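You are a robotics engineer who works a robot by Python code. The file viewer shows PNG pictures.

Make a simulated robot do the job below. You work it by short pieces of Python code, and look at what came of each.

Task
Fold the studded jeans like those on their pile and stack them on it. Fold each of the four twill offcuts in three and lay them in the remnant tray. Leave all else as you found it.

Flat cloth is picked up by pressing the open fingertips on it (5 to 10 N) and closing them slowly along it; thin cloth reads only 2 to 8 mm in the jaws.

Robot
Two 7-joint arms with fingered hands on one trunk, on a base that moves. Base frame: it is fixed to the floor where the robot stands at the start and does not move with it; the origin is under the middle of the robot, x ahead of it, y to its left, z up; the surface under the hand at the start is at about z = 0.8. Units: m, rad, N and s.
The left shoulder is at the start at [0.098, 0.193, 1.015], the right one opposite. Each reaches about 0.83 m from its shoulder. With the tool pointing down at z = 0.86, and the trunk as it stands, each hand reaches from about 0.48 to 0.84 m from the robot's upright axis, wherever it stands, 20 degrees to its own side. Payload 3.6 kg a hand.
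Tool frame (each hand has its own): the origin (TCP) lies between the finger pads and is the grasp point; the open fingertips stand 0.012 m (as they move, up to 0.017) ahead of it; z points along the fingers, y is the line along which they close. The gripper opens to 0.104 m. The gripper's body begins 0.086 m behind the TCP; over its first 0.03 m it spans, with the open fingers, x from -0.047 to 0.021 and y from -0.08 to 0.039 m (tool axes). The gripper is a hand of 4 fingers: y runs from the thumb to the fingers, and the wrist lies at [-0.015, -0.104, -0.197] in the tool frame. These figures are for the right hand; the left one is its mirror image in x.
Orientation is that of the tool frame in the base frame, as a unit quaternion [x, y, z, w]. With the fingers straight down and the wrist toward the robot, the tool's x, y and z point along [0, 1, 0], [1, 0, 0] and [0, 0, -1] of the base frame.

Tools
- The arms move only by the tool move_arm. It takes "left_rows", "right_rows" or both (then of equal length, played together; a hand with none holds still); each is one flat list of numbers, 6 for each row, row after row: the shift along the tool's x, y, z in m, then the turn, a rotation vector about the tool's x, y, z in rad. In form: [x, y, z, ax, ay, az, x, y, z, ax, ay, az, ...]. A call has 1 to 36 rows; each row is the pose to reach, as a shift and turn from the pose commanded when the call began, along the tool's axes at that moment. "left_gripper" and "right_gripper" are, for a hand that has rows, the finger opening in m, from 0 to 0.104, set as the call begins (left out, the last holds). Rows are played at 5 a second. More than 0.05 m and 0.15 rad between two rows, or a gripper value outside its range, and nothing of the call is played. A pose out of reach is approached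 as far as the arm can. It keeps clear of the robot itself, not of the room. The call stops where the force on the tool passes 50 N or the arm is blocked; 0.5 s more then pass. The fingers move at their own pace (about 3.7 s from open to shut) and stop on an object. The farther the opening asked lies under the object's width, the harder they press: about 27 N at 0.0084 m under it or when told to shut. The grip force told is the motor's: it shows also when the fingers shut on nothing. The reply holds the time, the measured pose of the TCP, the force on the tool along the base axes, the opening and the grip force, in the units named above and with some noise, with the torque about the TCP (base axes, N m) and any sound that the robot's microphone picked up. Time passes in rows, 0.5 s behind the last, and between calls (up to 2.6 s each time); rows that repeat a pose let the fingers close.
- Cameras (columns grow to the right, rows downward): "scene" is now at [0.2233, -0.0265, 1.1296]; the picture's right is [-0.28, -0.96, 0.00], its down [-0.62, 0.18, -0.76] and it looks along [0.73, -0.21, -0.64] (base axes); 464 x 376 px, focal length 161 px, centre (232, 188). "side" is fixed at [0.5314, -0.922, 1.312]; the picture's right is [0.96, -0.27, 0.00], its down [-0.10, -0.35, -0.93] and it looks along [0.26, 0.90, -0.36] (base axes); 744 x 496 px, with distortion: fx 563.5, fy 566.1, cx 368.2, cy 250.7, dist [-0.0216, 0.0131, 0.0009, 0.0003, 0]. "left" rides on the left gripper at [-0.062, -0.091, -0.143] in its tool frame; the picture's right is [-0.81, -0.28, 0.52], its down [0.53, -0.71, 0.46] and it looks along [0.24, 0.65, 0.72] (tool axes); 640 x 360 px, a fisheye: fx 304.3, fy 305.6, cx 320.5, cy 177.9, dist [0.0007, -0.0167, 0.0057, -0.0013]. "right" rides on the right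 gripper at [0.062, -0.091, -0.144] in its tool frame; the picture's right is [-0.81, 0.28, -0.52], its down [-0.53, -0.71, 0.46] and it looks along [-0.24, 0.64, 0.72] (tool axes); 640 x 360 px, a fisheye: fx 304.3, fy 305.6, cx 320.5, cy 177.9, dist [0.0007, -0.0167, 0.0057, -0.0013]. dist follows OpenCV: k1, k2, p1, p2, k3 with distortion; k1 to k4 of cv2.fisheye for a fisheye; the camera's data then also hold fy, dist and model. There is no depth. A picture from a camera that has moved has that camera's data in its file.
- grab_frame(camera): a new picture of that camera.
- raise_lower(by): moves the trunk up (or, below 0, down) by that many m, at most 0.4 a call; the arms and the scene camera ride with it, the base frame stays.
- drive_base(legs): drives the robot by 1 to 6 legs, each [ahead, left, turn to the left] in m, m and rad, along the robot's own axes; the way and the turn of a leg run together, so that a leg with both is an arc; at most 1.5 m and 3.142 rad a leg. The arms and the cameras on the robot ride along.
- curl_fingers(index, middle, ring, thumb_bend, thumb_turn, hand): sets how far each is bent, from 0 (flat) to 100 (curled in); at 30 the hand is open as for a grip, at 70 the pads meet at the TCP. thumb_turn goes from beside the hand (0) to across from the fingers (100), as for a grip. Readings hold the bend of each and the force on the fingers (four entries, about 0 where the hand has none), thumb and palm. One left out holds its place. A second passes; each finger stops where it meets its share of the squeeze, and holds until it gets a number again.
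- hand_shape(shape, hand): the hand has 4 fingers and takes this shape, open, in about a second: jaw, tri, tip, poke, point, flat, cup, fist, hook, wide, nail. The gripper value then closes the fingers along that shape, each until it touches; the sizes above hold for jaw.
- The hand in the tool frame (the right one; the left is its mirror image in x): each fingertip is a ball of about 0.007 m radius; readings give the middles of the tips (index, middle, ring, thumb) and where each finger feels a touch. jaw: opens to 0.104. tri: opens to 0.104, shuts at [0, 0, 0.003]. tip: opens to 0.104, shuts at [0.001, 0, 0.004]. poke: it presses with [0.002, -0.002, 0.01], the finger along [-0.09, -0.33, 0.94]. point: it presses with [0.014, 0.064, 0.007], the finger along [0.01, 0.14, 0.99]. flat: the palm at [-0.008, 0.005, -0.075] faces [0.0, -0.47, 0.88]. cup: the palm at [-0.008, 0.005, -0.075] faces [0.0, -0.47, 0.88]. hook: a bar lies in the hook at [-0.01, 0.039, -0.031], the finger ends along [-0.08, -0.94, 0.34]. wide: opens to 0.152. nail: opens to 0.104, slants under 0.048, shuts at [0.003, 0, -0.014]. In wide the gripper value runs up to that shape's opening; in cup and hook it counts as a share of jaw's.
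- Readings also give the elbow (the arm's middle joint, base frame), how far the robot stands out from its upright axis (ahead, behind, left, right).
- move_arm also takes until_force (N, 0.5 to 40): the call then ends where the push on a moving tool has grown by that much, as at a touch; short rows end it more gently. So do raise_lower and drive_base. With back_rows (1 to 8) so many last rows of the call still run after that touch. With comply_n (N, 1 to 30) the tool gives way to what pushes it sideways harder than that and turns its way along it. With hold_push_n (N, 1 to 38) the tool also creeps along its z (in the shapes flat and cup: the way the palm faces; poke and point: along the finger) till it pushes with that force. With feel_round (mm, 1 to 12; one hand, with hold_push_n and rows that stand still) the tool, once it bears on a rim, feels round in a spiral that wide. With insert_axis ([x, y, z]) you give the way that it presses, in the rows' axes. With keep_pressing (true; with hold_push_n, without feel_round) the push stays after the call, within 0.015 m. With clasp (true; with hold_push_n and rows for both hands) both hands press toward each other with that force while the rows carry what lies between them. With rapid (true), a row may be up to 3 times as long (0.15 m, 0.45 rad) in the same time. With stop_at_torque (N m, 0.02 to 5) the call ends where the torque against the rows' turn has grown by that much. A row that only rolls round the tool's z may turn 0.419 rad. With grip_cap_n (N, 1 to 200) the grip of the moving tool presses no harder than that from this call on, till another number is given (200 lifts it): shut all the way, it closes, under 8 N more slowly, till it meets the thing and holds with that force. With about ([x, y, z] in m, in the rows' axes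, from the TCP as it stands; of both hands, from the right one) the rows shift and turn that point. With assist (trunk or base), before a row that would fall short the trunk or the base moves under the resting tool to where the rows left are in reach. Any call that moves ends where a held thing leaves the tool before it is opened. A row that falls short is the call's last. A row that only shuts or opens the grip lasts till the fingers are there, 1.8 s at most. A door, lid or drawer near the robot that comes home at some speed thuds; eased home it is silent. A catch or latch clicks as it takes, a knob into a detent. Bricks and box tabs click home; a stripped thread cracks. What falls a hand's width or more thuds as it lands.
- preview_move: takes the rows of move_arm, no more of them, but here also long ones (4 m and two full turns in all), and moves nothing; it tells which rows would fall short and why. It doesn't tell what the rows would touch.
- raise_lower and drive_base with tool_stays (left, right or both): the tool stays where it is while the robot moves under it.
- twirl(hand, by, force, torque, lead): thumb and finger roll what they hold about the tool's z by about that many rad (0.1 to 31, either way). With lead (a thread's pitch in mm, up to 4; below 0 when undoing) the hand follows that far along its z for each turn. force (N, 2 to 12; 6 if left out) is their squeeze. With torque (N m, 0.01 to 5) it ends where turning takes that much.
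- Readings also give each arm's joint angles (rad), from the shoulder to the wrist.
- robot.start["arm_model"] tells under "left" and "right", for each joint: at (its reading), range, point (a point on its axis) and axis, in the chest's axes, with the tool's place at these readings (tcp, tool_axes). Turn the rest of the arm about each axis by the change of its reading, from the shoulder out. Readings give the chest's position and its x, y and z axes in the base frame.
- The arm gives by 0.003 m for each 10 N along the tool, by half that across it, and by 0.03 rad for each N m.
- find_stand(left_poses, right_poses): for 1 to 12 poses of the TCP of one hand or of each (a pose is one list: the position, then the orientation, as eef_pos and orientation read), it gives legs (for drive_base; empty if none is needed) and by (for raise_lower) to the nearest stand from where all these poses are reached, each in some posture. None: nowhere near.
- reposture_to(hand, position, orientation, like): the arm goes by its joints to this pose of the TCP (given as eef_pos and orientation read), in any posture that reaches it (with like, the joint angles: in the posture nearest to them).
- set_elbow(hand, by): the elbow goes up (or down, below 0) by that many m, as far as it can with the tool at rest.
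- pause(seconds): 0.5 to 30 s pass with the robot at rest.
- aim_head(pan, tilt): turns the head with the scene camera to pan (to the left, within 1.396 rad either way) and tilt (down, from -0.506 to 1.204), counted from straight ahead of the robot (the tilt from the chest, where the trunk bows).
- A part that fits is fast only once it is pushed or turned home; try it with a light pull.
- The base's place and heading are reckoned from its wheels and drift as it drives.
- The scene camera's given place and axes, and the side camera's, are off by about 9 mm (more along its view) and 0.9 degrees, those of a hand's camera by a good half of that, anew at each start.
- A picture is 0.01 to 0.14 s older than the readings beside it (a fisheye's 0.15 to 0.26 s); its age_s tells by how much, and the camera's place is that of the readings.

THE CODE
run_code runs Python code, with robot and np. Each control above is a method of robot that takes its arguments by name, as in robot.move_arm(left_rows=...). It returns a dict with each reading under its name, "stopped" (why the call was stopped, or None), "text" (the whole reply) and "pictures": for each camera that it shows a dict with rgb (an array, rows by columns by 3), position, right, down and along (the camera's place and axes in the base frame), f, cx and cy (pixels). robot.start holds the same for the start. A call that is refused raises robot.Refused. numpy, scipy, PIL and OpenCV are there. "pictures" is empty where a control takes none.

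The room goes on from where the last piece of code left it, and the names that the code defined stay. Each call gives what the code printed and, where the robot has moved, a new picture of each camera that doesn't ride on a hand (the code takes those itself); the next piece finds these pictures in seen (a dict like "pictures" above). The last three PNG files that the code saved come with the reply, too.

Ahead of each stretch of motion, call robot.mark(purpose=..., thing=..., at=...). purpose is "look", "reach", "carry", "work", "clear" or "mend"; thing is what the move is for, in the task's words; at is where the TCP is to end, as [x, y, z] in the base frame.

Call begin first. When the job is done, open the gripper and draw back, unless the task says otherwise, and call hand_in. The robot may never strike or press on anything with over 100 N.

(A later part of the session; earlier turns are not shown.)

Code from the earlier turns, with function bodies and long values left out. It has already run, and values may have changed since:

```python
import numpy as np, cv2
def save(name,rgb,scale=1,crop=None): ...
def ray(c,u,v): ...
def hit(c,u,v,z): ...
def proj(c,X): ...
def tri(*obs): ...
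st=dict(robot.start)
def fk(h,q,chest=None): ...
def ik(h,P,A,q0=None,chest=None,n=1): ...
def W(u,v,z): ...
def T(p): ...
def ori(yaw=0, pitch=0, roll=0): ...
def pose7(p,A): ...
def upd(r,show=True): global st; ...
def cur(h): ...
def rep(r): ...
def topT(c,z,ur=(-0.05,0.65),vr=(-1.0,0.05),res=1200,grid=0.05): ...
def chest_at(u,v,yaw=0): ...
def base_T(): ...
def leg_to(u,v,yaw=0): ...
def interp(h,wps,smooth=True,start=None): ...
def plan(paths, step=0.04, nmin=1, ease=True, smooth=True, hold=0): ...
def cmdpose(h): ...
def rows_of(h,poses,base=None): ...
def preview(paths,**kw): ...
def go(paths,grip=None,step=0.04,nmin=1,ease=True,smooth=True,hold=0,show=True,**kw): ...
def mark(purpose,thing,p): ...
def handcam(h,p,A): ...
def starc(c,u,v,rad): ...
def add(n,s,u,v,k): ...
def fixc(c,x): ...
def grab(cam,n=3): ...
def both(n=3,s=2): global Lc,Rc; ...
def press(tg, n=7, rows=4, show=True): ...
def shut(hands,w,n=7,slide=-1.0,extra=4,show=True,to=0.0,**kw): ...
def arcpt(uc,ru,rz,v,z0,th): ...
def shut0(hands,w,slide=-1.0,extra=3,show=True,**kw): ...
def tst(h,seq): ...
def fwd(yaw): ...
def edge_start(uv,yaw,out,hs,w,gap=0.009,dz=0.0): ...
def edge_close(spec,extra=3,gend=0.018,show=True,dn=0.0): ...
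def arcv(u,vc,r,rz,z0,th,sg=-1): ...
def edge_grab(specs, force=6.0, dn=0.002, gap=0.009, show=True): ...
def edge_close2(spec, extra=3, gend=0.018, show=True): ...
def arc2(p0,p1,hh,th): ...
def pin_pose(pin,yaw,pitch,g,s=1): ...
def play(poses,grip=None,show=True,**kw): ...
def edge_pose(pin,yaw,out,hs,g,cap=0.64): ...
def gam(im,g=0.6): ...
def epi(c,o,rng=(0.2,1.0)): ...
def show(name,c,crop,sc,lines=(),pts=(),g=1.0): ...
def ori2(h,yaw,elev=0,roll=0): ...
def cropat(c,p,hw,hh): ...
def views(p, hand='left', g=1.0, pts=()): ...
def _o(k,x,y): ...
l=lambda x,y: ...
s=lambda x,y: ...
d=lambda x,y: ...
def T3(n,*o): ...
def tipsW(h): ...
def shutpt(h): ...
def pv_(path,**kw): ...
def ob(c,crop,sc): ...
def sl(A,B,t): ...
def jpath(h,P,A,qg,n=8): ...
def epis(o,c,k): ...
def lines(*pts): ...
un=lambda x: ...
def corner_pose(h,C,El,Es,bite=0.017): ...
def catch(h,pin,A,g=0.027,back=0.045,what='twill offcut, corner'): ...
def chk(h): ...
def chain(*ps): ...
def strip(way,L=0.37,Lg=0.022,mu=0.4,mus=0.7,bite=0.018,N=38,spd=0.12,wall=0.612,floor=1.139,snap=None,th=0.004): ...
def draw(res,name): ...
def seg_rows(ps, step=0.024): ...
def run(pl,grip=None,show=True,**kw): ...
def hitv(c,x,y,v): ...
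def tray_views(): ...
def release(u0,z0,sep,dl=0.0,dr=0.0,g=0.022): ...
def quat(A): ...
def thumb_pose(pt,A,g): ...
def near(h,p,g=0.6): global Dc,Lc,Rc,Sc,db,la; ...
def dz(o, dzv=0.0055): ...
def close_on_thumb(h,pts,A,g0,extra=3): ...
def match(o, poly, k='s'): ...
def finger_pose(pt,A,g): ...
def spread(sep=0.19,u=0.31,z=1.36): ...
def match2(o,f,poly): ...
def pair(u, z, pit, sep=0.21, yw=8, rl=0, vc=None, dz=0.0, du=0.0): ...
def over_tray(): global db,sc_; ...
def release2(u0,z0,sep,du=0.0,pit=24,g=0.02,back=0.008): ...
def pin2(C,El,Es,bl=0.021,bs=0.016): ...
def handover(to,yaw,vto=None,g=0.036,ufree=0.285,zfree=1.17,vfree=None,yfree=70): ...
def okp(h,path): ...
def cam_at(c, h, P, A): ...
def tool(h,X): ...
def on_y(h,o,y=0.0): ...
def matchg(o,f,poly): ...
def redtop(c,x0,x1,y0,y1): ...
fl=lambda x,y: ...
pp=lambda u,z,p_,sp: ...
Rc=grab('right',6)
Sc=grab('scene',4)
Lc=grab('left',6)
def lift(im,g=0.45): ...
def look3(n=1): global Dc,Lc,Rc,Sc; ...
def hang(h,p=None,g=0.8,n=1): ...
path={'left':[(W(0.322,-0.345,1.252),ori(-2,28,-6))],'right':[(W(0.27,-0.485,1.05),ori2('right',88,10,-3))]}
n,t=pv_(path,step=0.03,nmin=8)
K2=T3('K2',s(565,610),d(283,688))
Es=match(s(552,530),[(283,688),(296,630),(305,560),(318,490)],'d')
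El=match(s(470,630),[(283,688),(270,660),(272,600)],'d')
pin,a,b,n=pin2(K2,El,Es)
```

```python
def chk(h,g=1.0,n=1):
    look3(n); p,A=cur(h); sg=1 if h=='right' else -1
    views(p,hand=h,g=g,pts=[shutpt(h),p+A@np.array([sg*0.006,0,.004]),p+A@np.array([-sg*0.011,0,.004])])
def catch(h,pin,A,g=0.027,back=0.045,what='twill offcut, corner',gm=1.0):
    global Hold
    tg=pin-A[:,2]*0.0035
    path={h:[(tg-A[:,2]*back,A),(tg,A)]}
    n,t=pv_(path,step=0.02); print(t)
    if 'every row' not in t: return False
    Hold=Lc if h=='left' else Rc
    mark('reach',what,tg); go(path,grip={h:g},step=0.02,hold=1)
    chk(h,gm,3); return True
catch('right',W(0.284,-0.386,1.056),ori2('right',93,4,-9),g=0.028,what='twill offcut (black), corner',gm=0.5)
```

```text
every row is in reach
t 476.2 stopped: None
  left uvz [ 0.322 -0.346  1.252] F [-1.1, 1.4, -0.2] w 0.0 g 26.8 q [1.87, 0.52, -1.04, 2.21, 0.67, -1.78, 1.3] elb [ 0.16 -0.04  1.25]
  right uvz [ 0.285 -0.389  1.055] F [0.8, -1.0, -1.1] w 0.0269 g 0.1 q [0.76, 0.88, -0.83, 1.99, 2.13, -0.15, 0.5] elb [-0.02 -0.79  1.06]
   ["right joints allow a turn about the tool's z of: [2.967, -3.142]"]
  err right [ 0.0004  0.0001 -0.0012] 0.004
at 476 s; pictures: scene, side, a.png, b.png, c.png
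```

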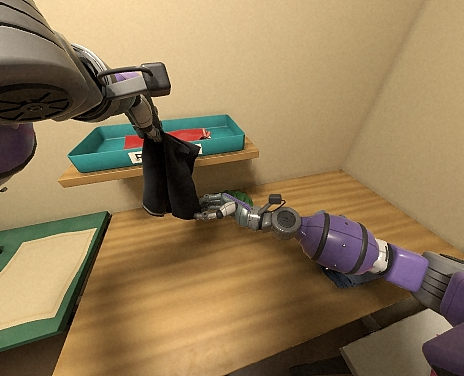

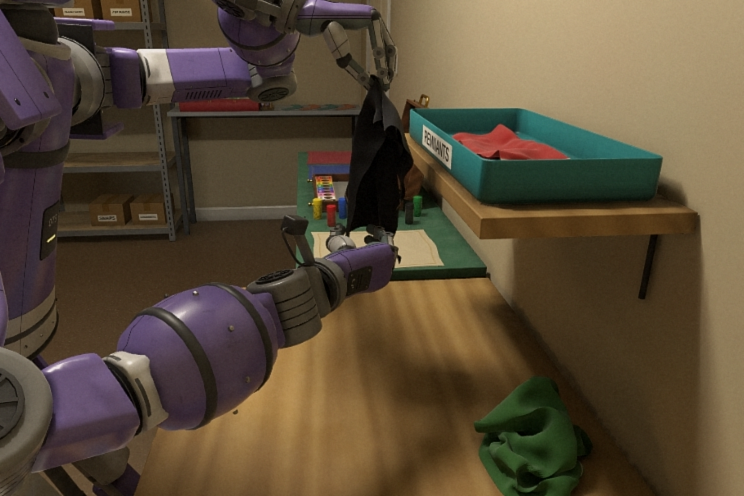

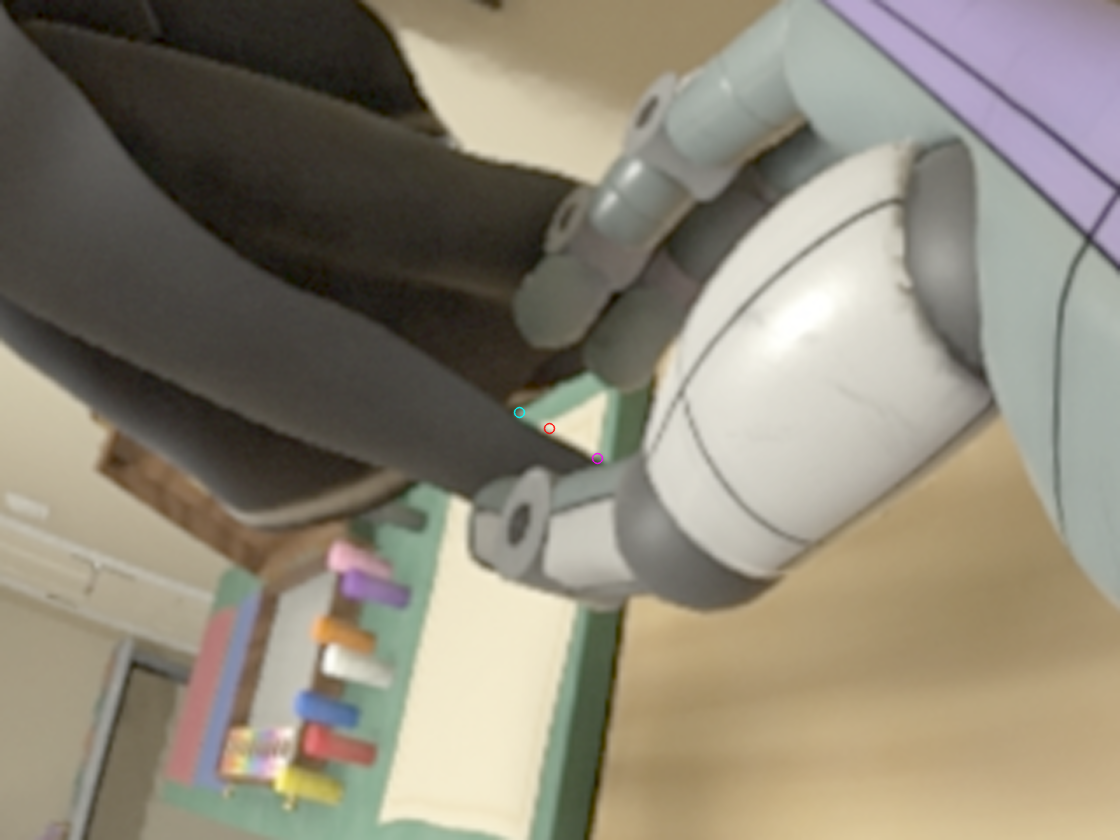

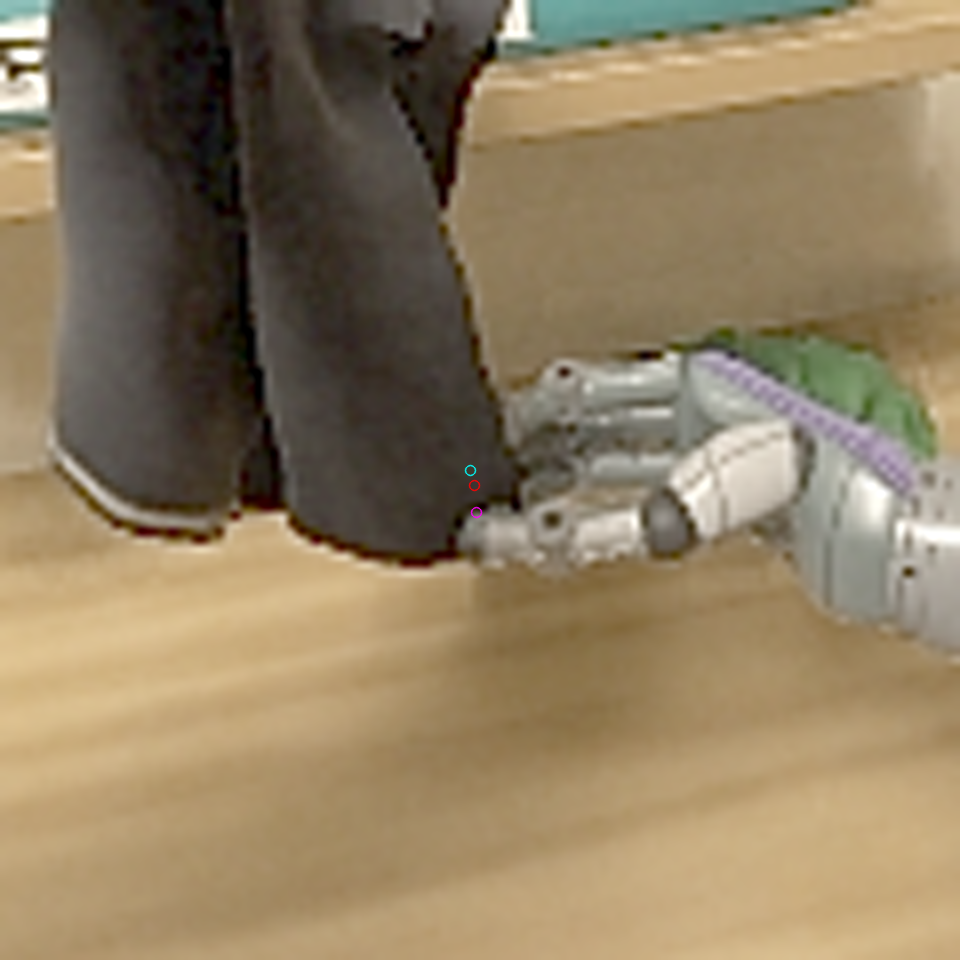

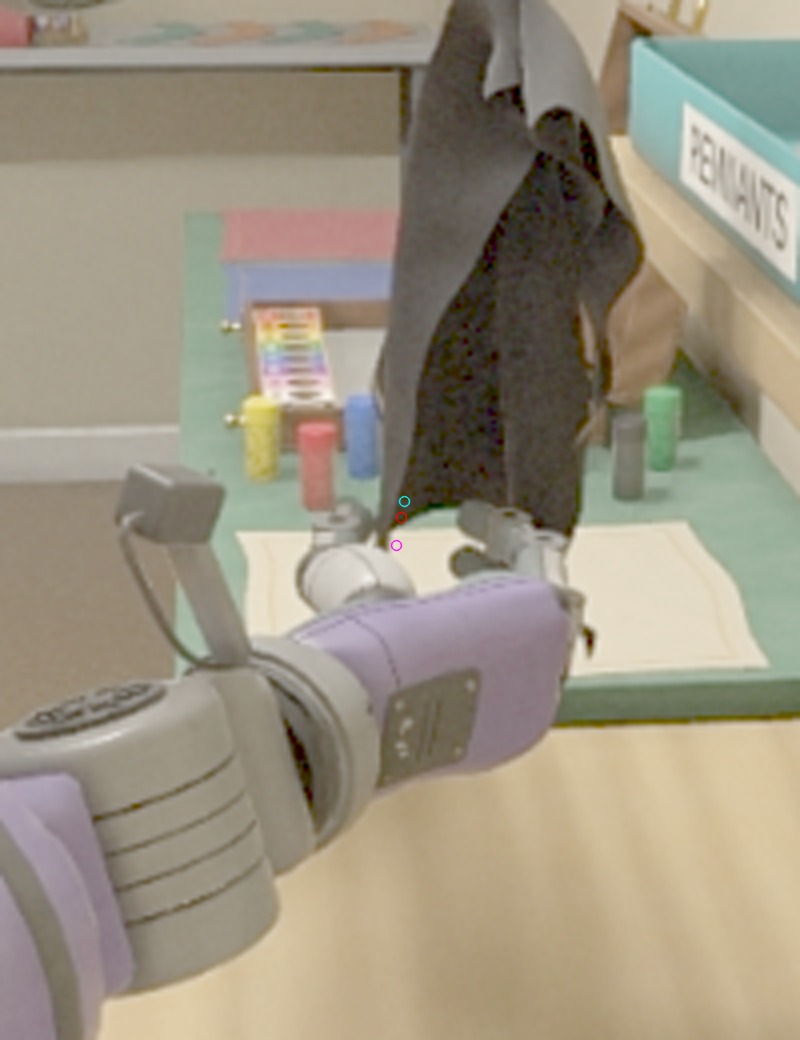

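```python
chk('right',0.5,3)
```

```text
at 476 s; pictures: a.png, b.png, c.png
```

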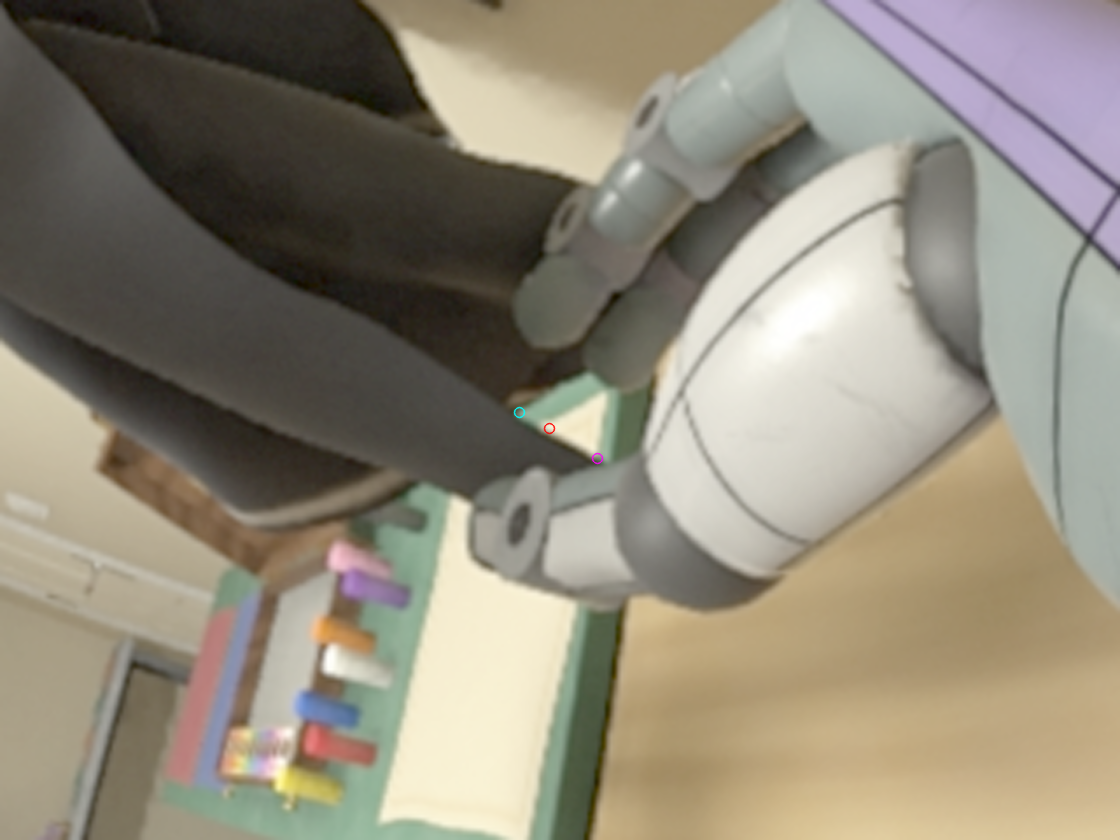

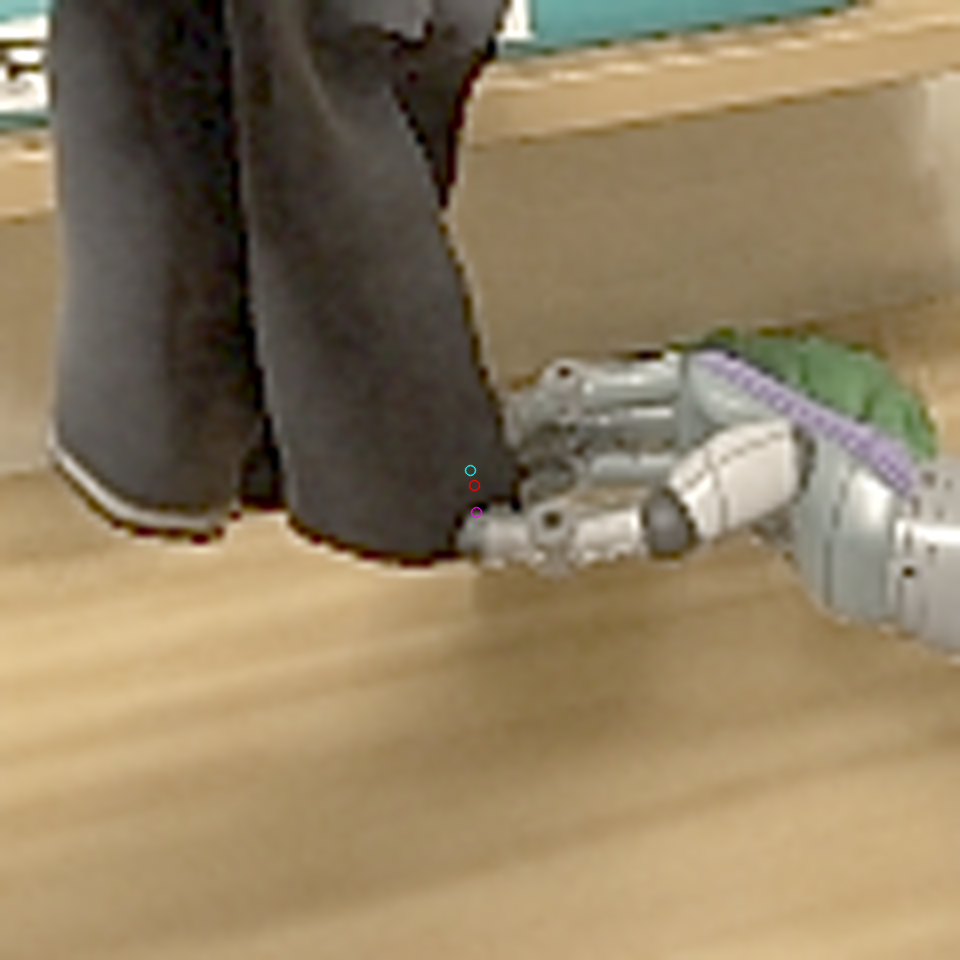

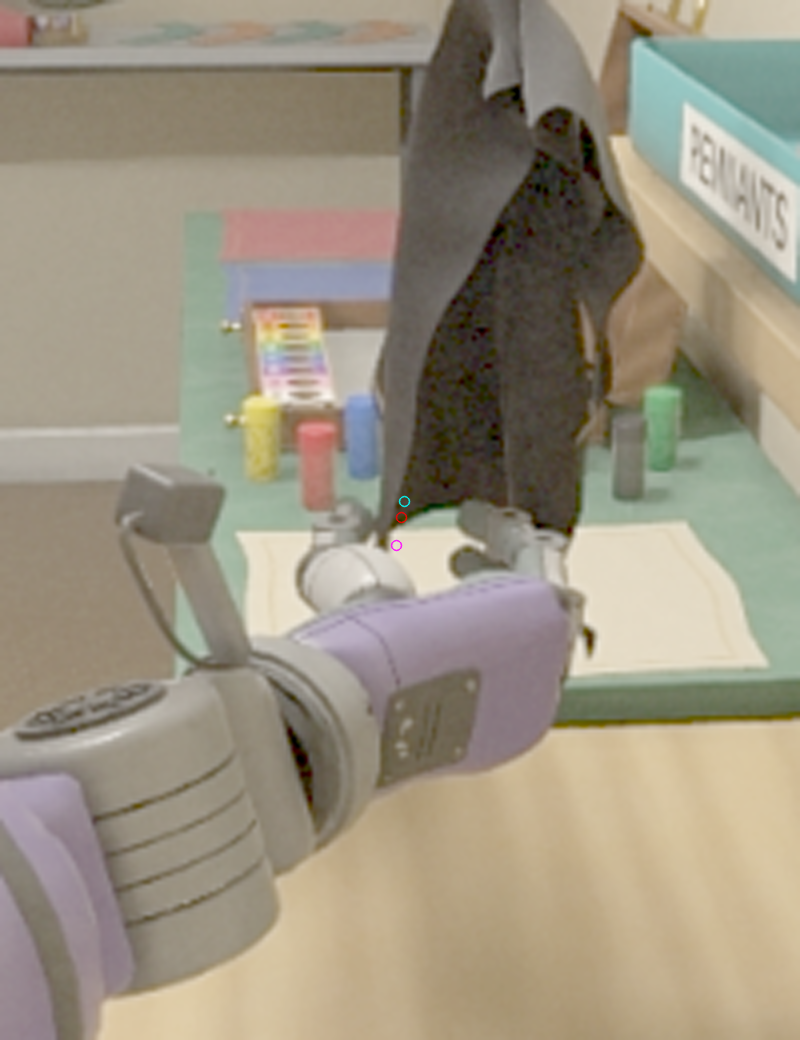

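```python
for q in [(600,466),(545,432),(480,390),(400,340)]:
    X=match(l(*q),[(520,560),(520,490),(500,420),(470,310),(440,220)]); print('   tool',tool('right',X).round(4))
for y in(-0.012,-0.008,-0.004): print(y,[on_y('right',s(*q),y).tolist() for q in [(460,562),(400,568)]], on_y('right',l(470,497),y))
```

```text
[ 0.276 -0.398  1.05 ] 0.0001 [520. 510.]
   tool [-0.0051 -0.0087 -0.0081]
[ 0.277 -0.399  1.062] 0.0001 [518. 482.]
   tool [ 0.0063 -0.0087 -0.0084]
[ 0.281 -0.398  1.073] 0.0 [508. 448.]
   tool [ 0.0184 -0.0071 -0.0068]
[ 0.284 -0.397  1.088] 0.0 [497. 409.]
   tool [ 0.033  -0.0059 -0.0051]
-0.012 [[-0.0182, -0.012, 0.0129], [-0.0155, -0.012, 0.0311]] [ 0.0044 -0.012   0.0172]
-0.008 [[-0.0215, -0.008, 0.0127], [-0.0188, -0.008, 0.0312]] [ 0.0014 -0.008   0.025 ]
-0.004 [[-0.0248, -0.004, 0.0126], [-0.0221, -0.004, 0.0313]] [-0.0017 -0.004   0.0328]
at 476 s; pictures: none, as the robot has not moved
```

```python
p,A=cur('right')
q=p+A@np.array([-0.001,-0.005,0.005]); mark('reach','twill offcut (black), corner',q)
r=run({'right':[(q,A)]*5},grip={'right':0.0})
print(st['right_fingertips'])
chk('right',0.5,3)
```

```text
t 477.6 stopped: None
  left uvz [ 0.322 -0.346  1.252] F [-0.9, 1.5, -0.3] w 0.0 g 26.4 q [1.87, 0.52, -1.04, 2.21, 0.67, -1.78, 1.3] elb [ 0.16 -0.04  1.25]
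  right uvz [ 0.28  -0.385  1.054] F [0.7, -0.9, -1.5] w 0.0 g 0.5 q [0.78, 0.89, -0.86, 2.01, 2.11, -0.12, 0.51] elb [-0.02 -0.79  1.06]
   ['left_mean force: [-0.96, 1.44, -0.28]', 'right_mean force: [0.65, -0.95, -1.55]', "right joints allow a turn about the tool's z of: [2.967, -3.142]"]
[[0.006, 0.0076, 0.0053], [-0.0117, 0.0041, 0.0048], [-0.0273, 0.0052, 0.0006], [-0.0003, -0.0059, 0.0055]]
at 478 s; pictures: scene, side, a.png, b.png, c.png
```

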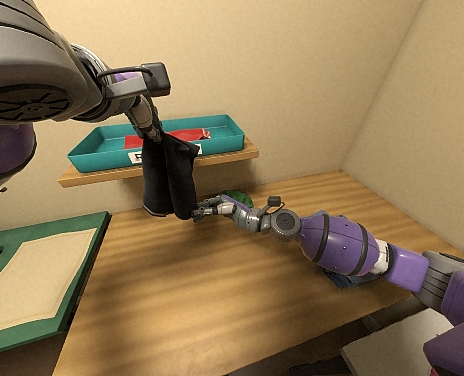

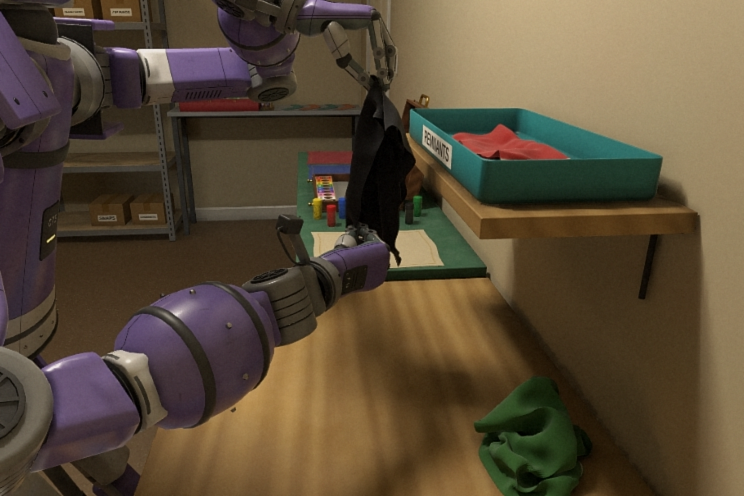

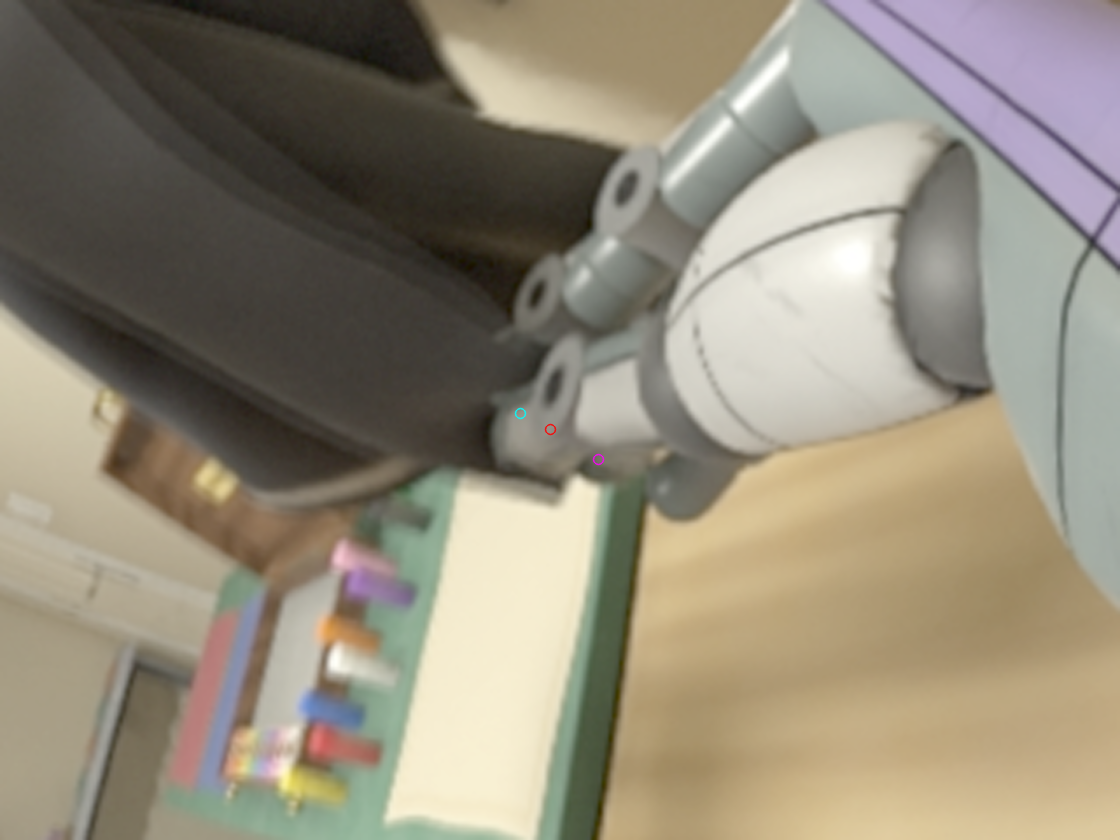

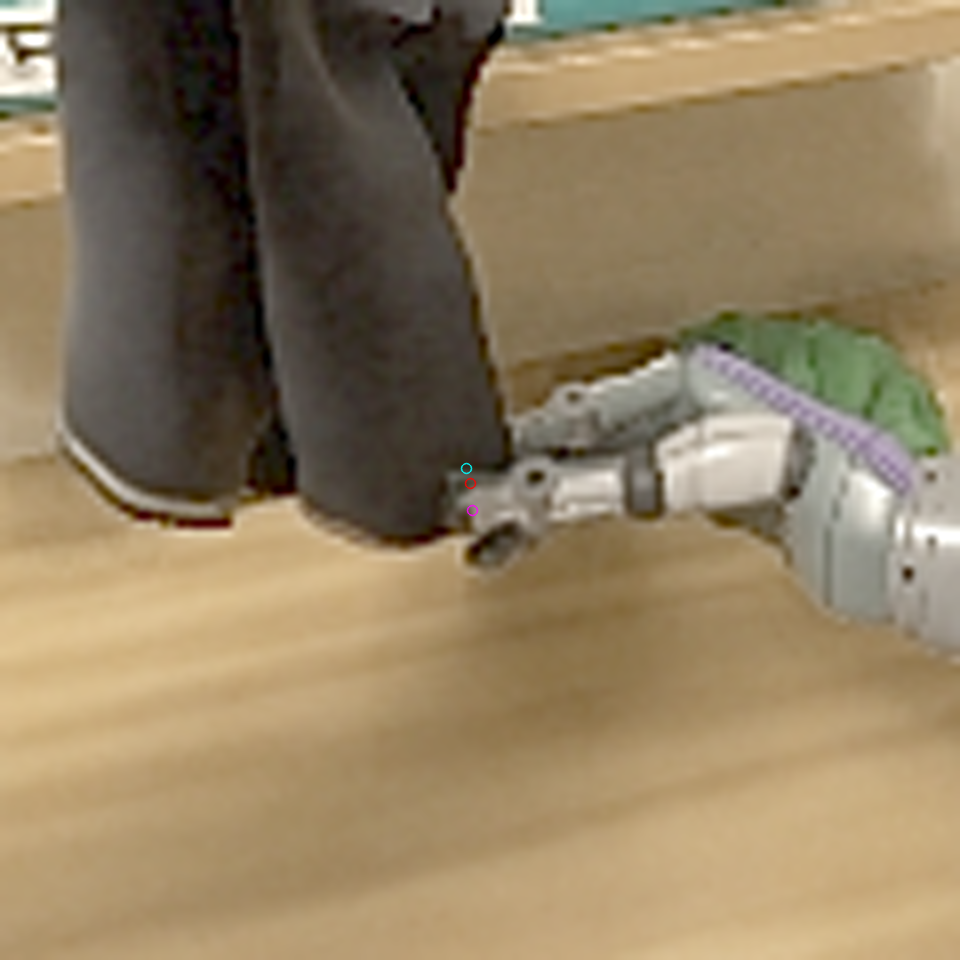

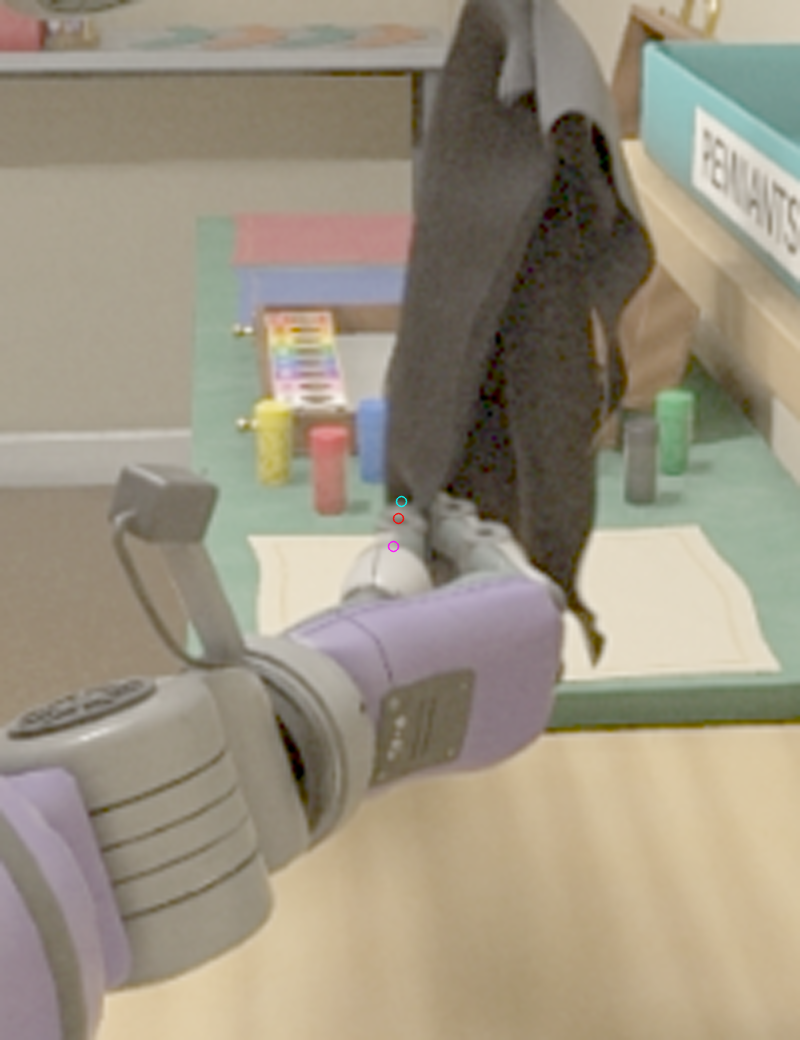

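```python
r=upd(robot.pause(seconds=0.5)); print(st['right_fingertips'],st['right_finger forces'])
look3(3); p,A=cur('right'); tp=tipsW('right')
show('a.png',Rc,(270,170,400,280),9,g=0.5,pts=tp); cr=cropat(Sc,p,30,25); show('b.png',Sc,cr,18,g=0.5,pts=tp)
show('c.png',Lc,(0,0,640,360),2,g=0.5)
```

```text
t 481.5 stopped: None
  left uvz [ 0.322 -0.346  1.252] F [-1.1, 1.5, -0.2] w 0.0 g 26.9 q [1.87, 0.52, -1.04, 2.21, 0.67, -1.78, 1.3] elb [ 0.16 -0.04  1.25]
  right uvz [ 0.279 -0.385  1.055] F [0.8, -0.9, -1.4] w 0.0 g 26.6 q [0.78, 0.89, -0.87, 2.01, 2.11, -0.12, 0.51] elb [-0.02 -0.79  1.06]
   ['left_mean force: [-1.03, 1.51, -0.13]', 'right_mean force: [0.8, -0.87, -1.26]']
[[0.008, 0.0112, 0.006], [-0.0113, -0.0047, 0.0013], [-0.0275, -0.0015, 0.0001], [0.0019, 0.0037, 0.0026]] [0.0, 0.0, 0.0, 0.1, 0.0, 0.1]
at 482 s; pictures: scene, side, a.png, b.png, c.png
```

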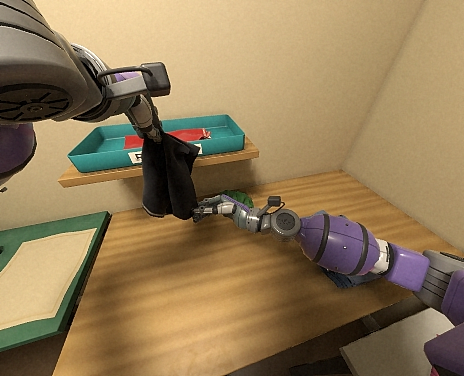

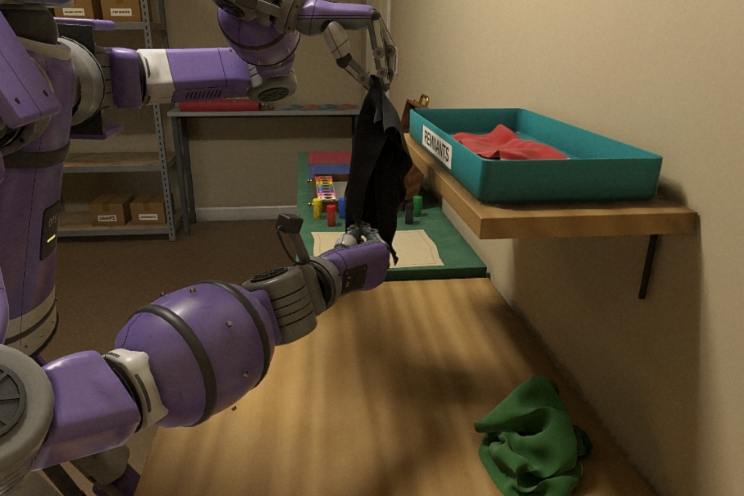

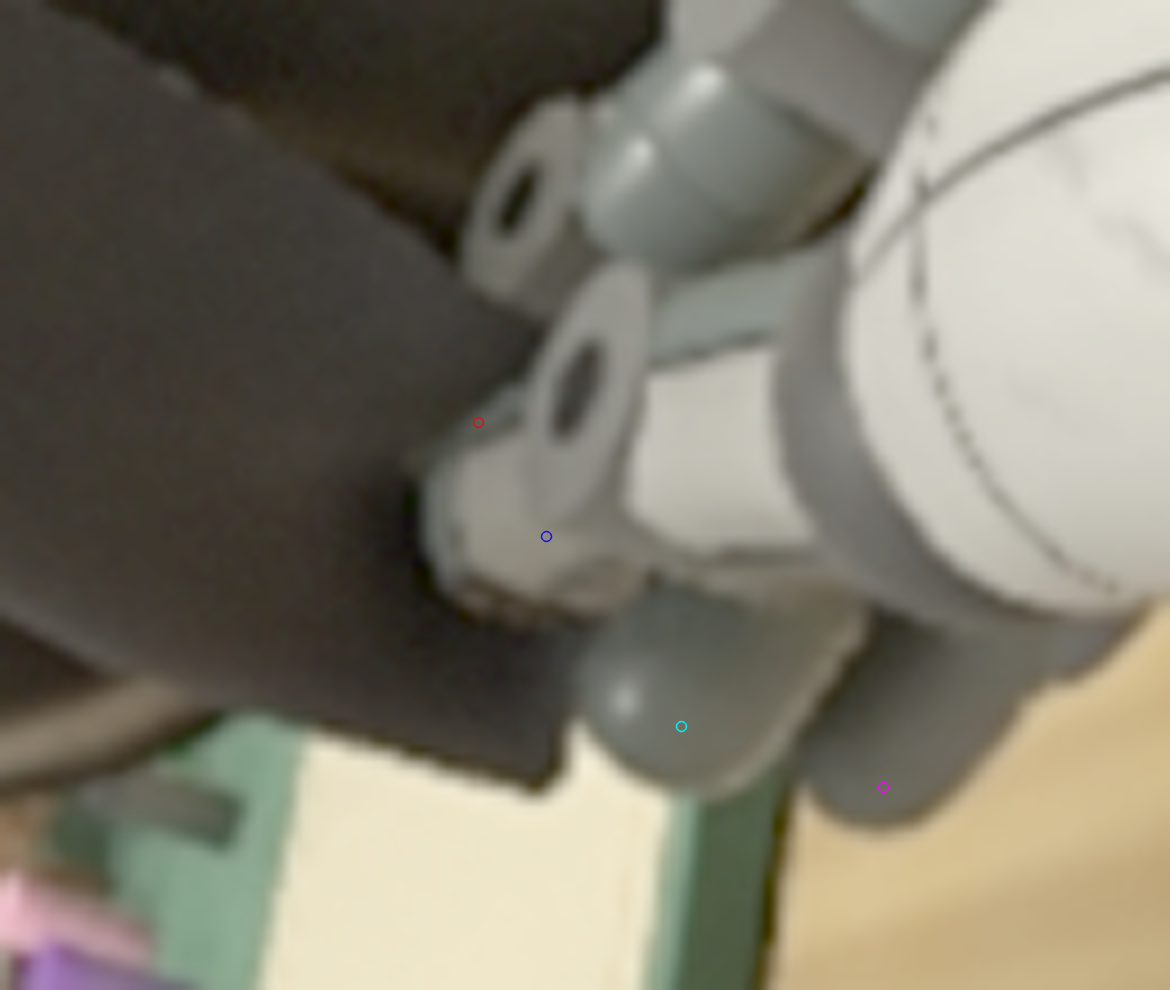

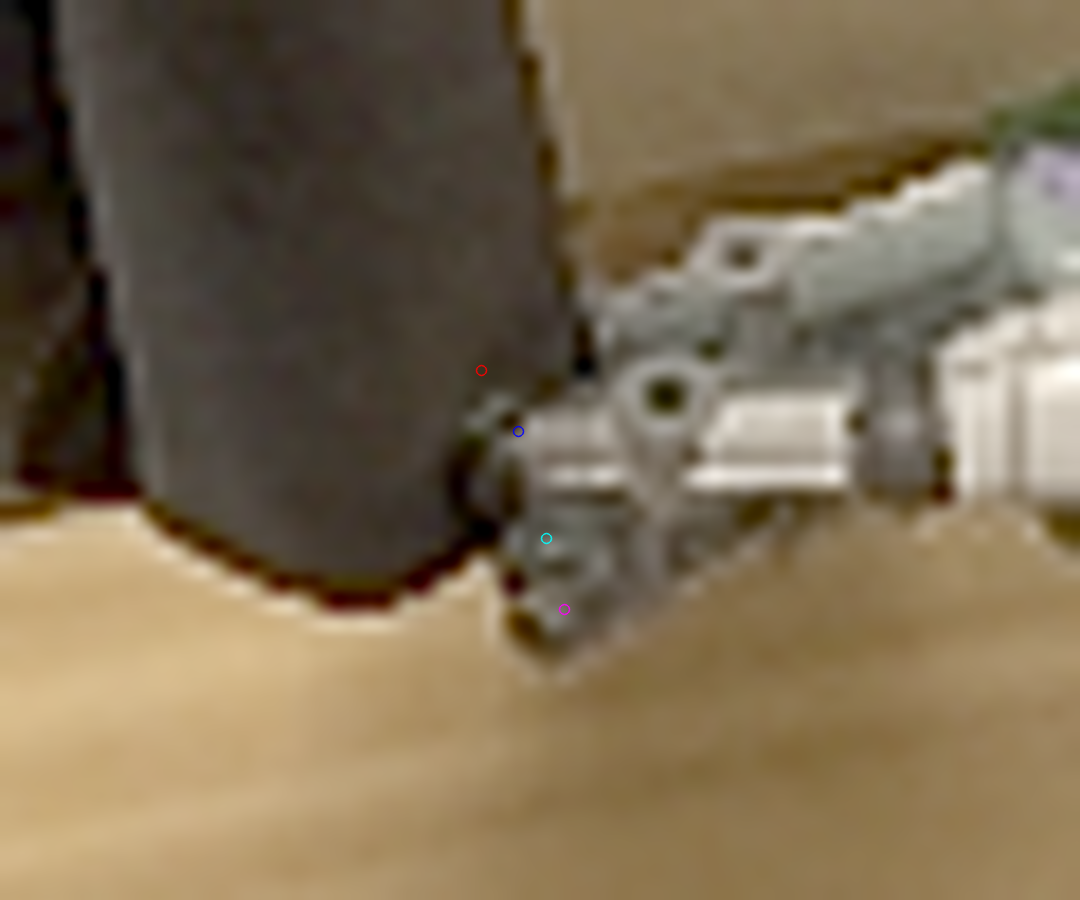

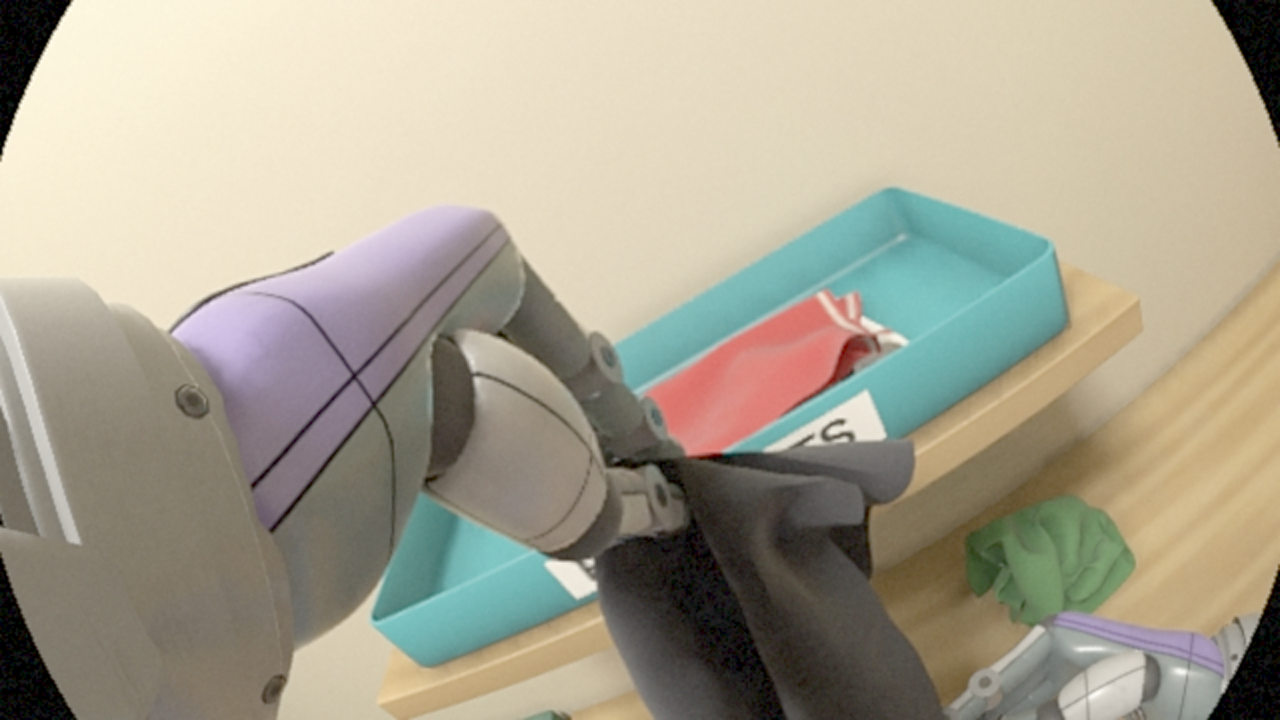

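```python
p,A=cur('right')
q=p+A@np.array([0.003,-0.002,-0.032]); mark('mend','twill offcut (black), corner',q)
ps=[(p,A)]*2+[(p+(q-p)*t,A) for t in (0.15,0.4,0.7,0.9,1)]
r=run({'right':ps},grip={'right':0.03})
```

```text
t 484.1 stopped: None
  left uvz [ 0.322 -0.346  1.251] F [-1.0, 1.5, -0.1] w 0.0 g 27.0 q [1.87, 0.52, -1.04, 2.21, 0.67, -1.78, 1.3] elb [ 0.16 -0.04  1.25]
  right uvz [ 0.279 -0.417  1.056] F [0.8, -0.7, -1.4] w 0.0323 g 0.1 q [0.64, 0.91, -0.67, 2.0, 2.18, -0.25, 0.44] elb [-0.04 -0.8   1.06]
   ["right joints allow a turn about the tool's z of: [2.967, -3.142]"]
at 484 s; pictures: scene, side
```

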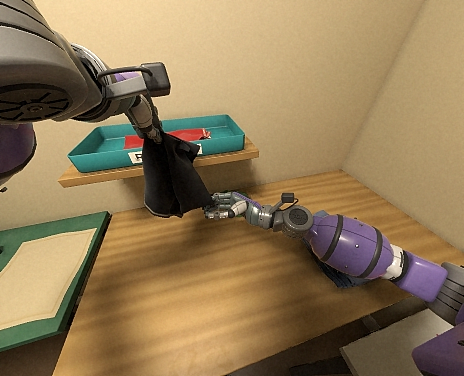

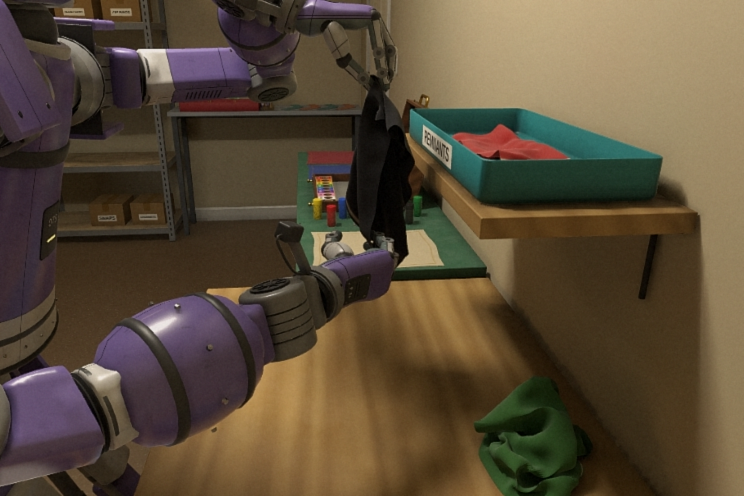

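```python
chk('right',0.5,2)
```

```text
at 484 s; pictures: a.png, b.png, c.png
```

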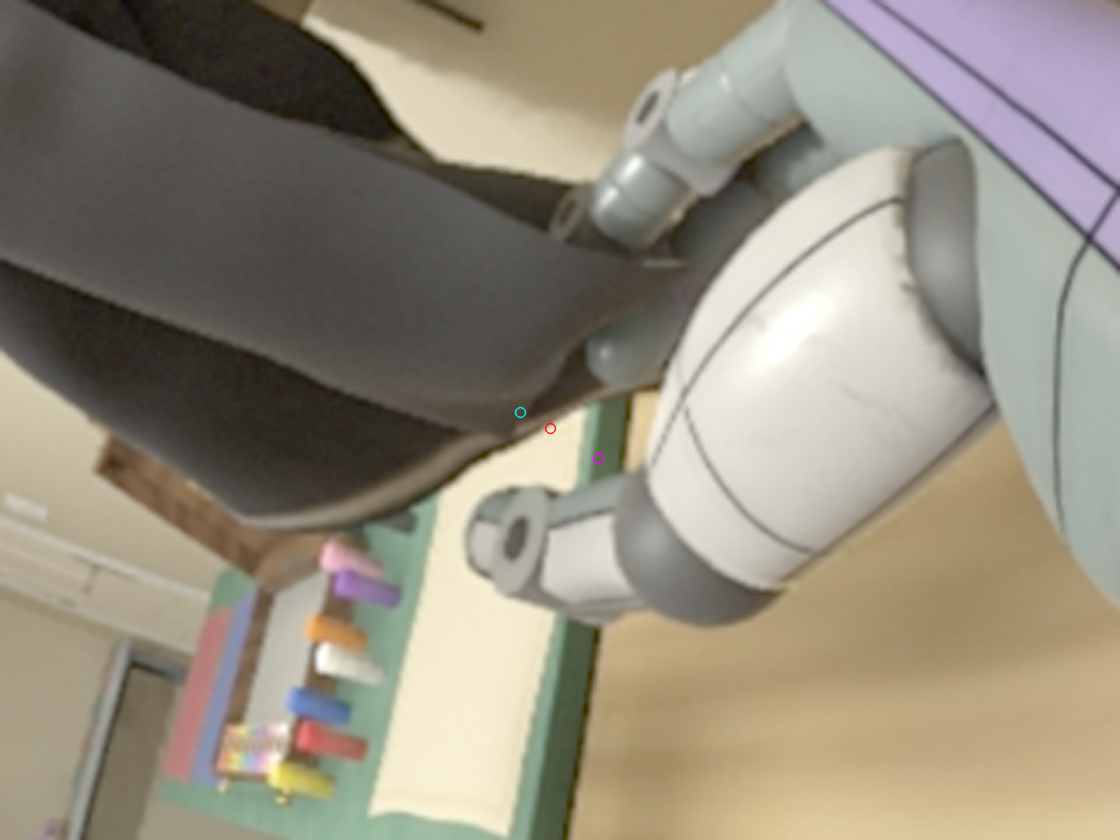

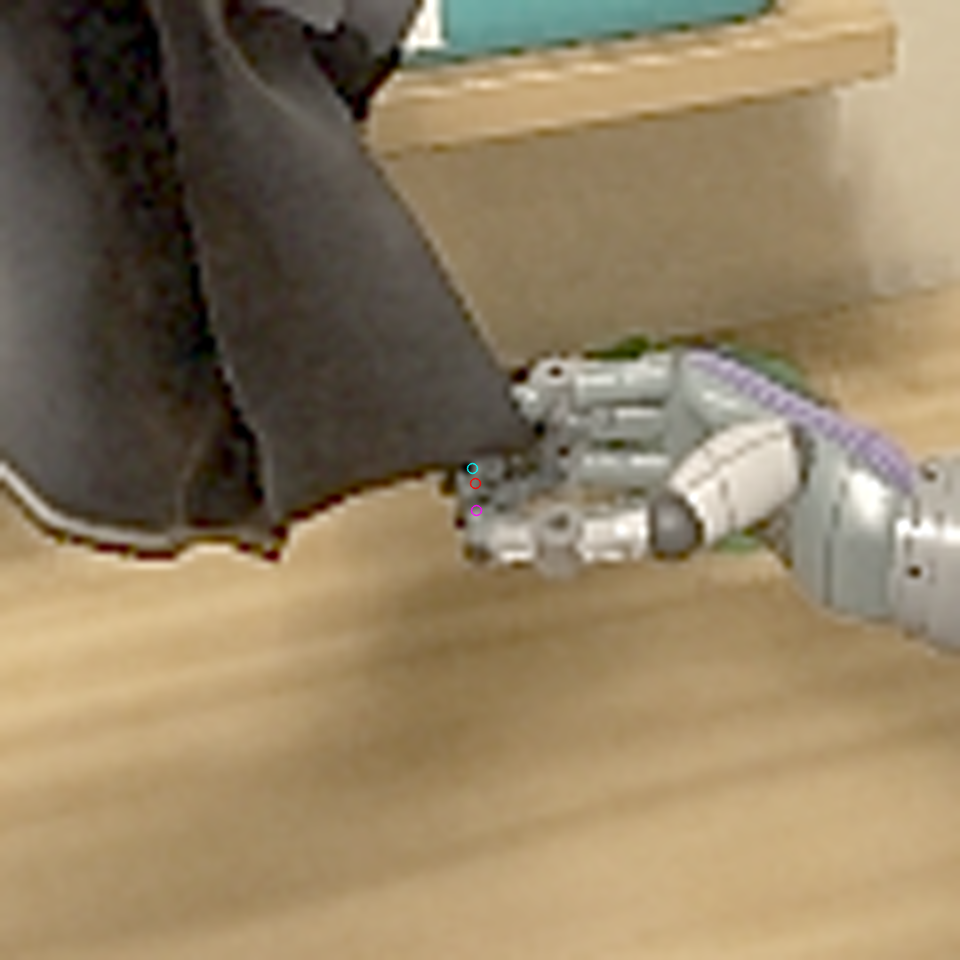

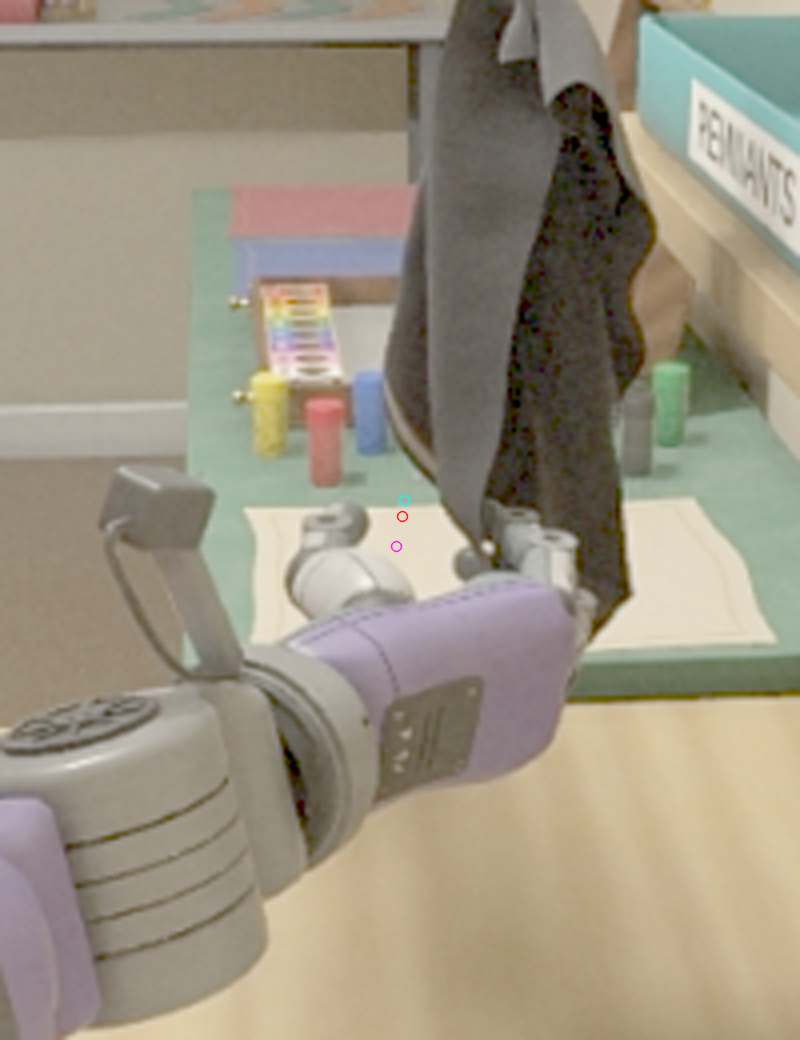

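```python
print([k for k in st if 'bend' in k or 'curl' in k],[st[k] for k in st if 'bend' in k or 'curl' in k])
mark('mend','twill offcut (black), free the corner',cur('right')[0])
r=upd(robot.curl_fingers(middle=36,ring=36,hand='right')); print(st['right_fingertips'])
```

```text
['left_bend', 'right_bend'] [[69.0, 71.0, 72.0, 69.0, 100.0], [59.0, 59.0, 59.0, 57.0, 100.0]]
t 485.6 stopped: None
  left uvz [ 0.322 -0.346  1.252] F [-1.0, 1.6, -0.2] w 0.0 g 27.3 q [1.87, 0.52, -1.04, 2.21, 0.67, -1.78, 1.3] elb [ 0.16 -0.04  1.25]
  right uvz [ 0.279 -0.417  1.056] F [0.9, -0.7, -1.3] w 0.031 g 0.0 q [0.64, 0.91, -0.67, 2.0, 2.18, -0.25, 0.44] elb [-0.04 -0.8   1.06]
   ['left_mean force: [-1.03, 1.51, -0.16]', 'right_mean force: [0.87, -0.77, -1.37]']
[[0.0058, 0.0225, 0.0038], [-0.0105, 0.0515, 0.0039], [-0.0271, 0.0504, -0.0003], [0.0, -0.0238, 0.0027]]
at 486 s; pictures: scene, side
```

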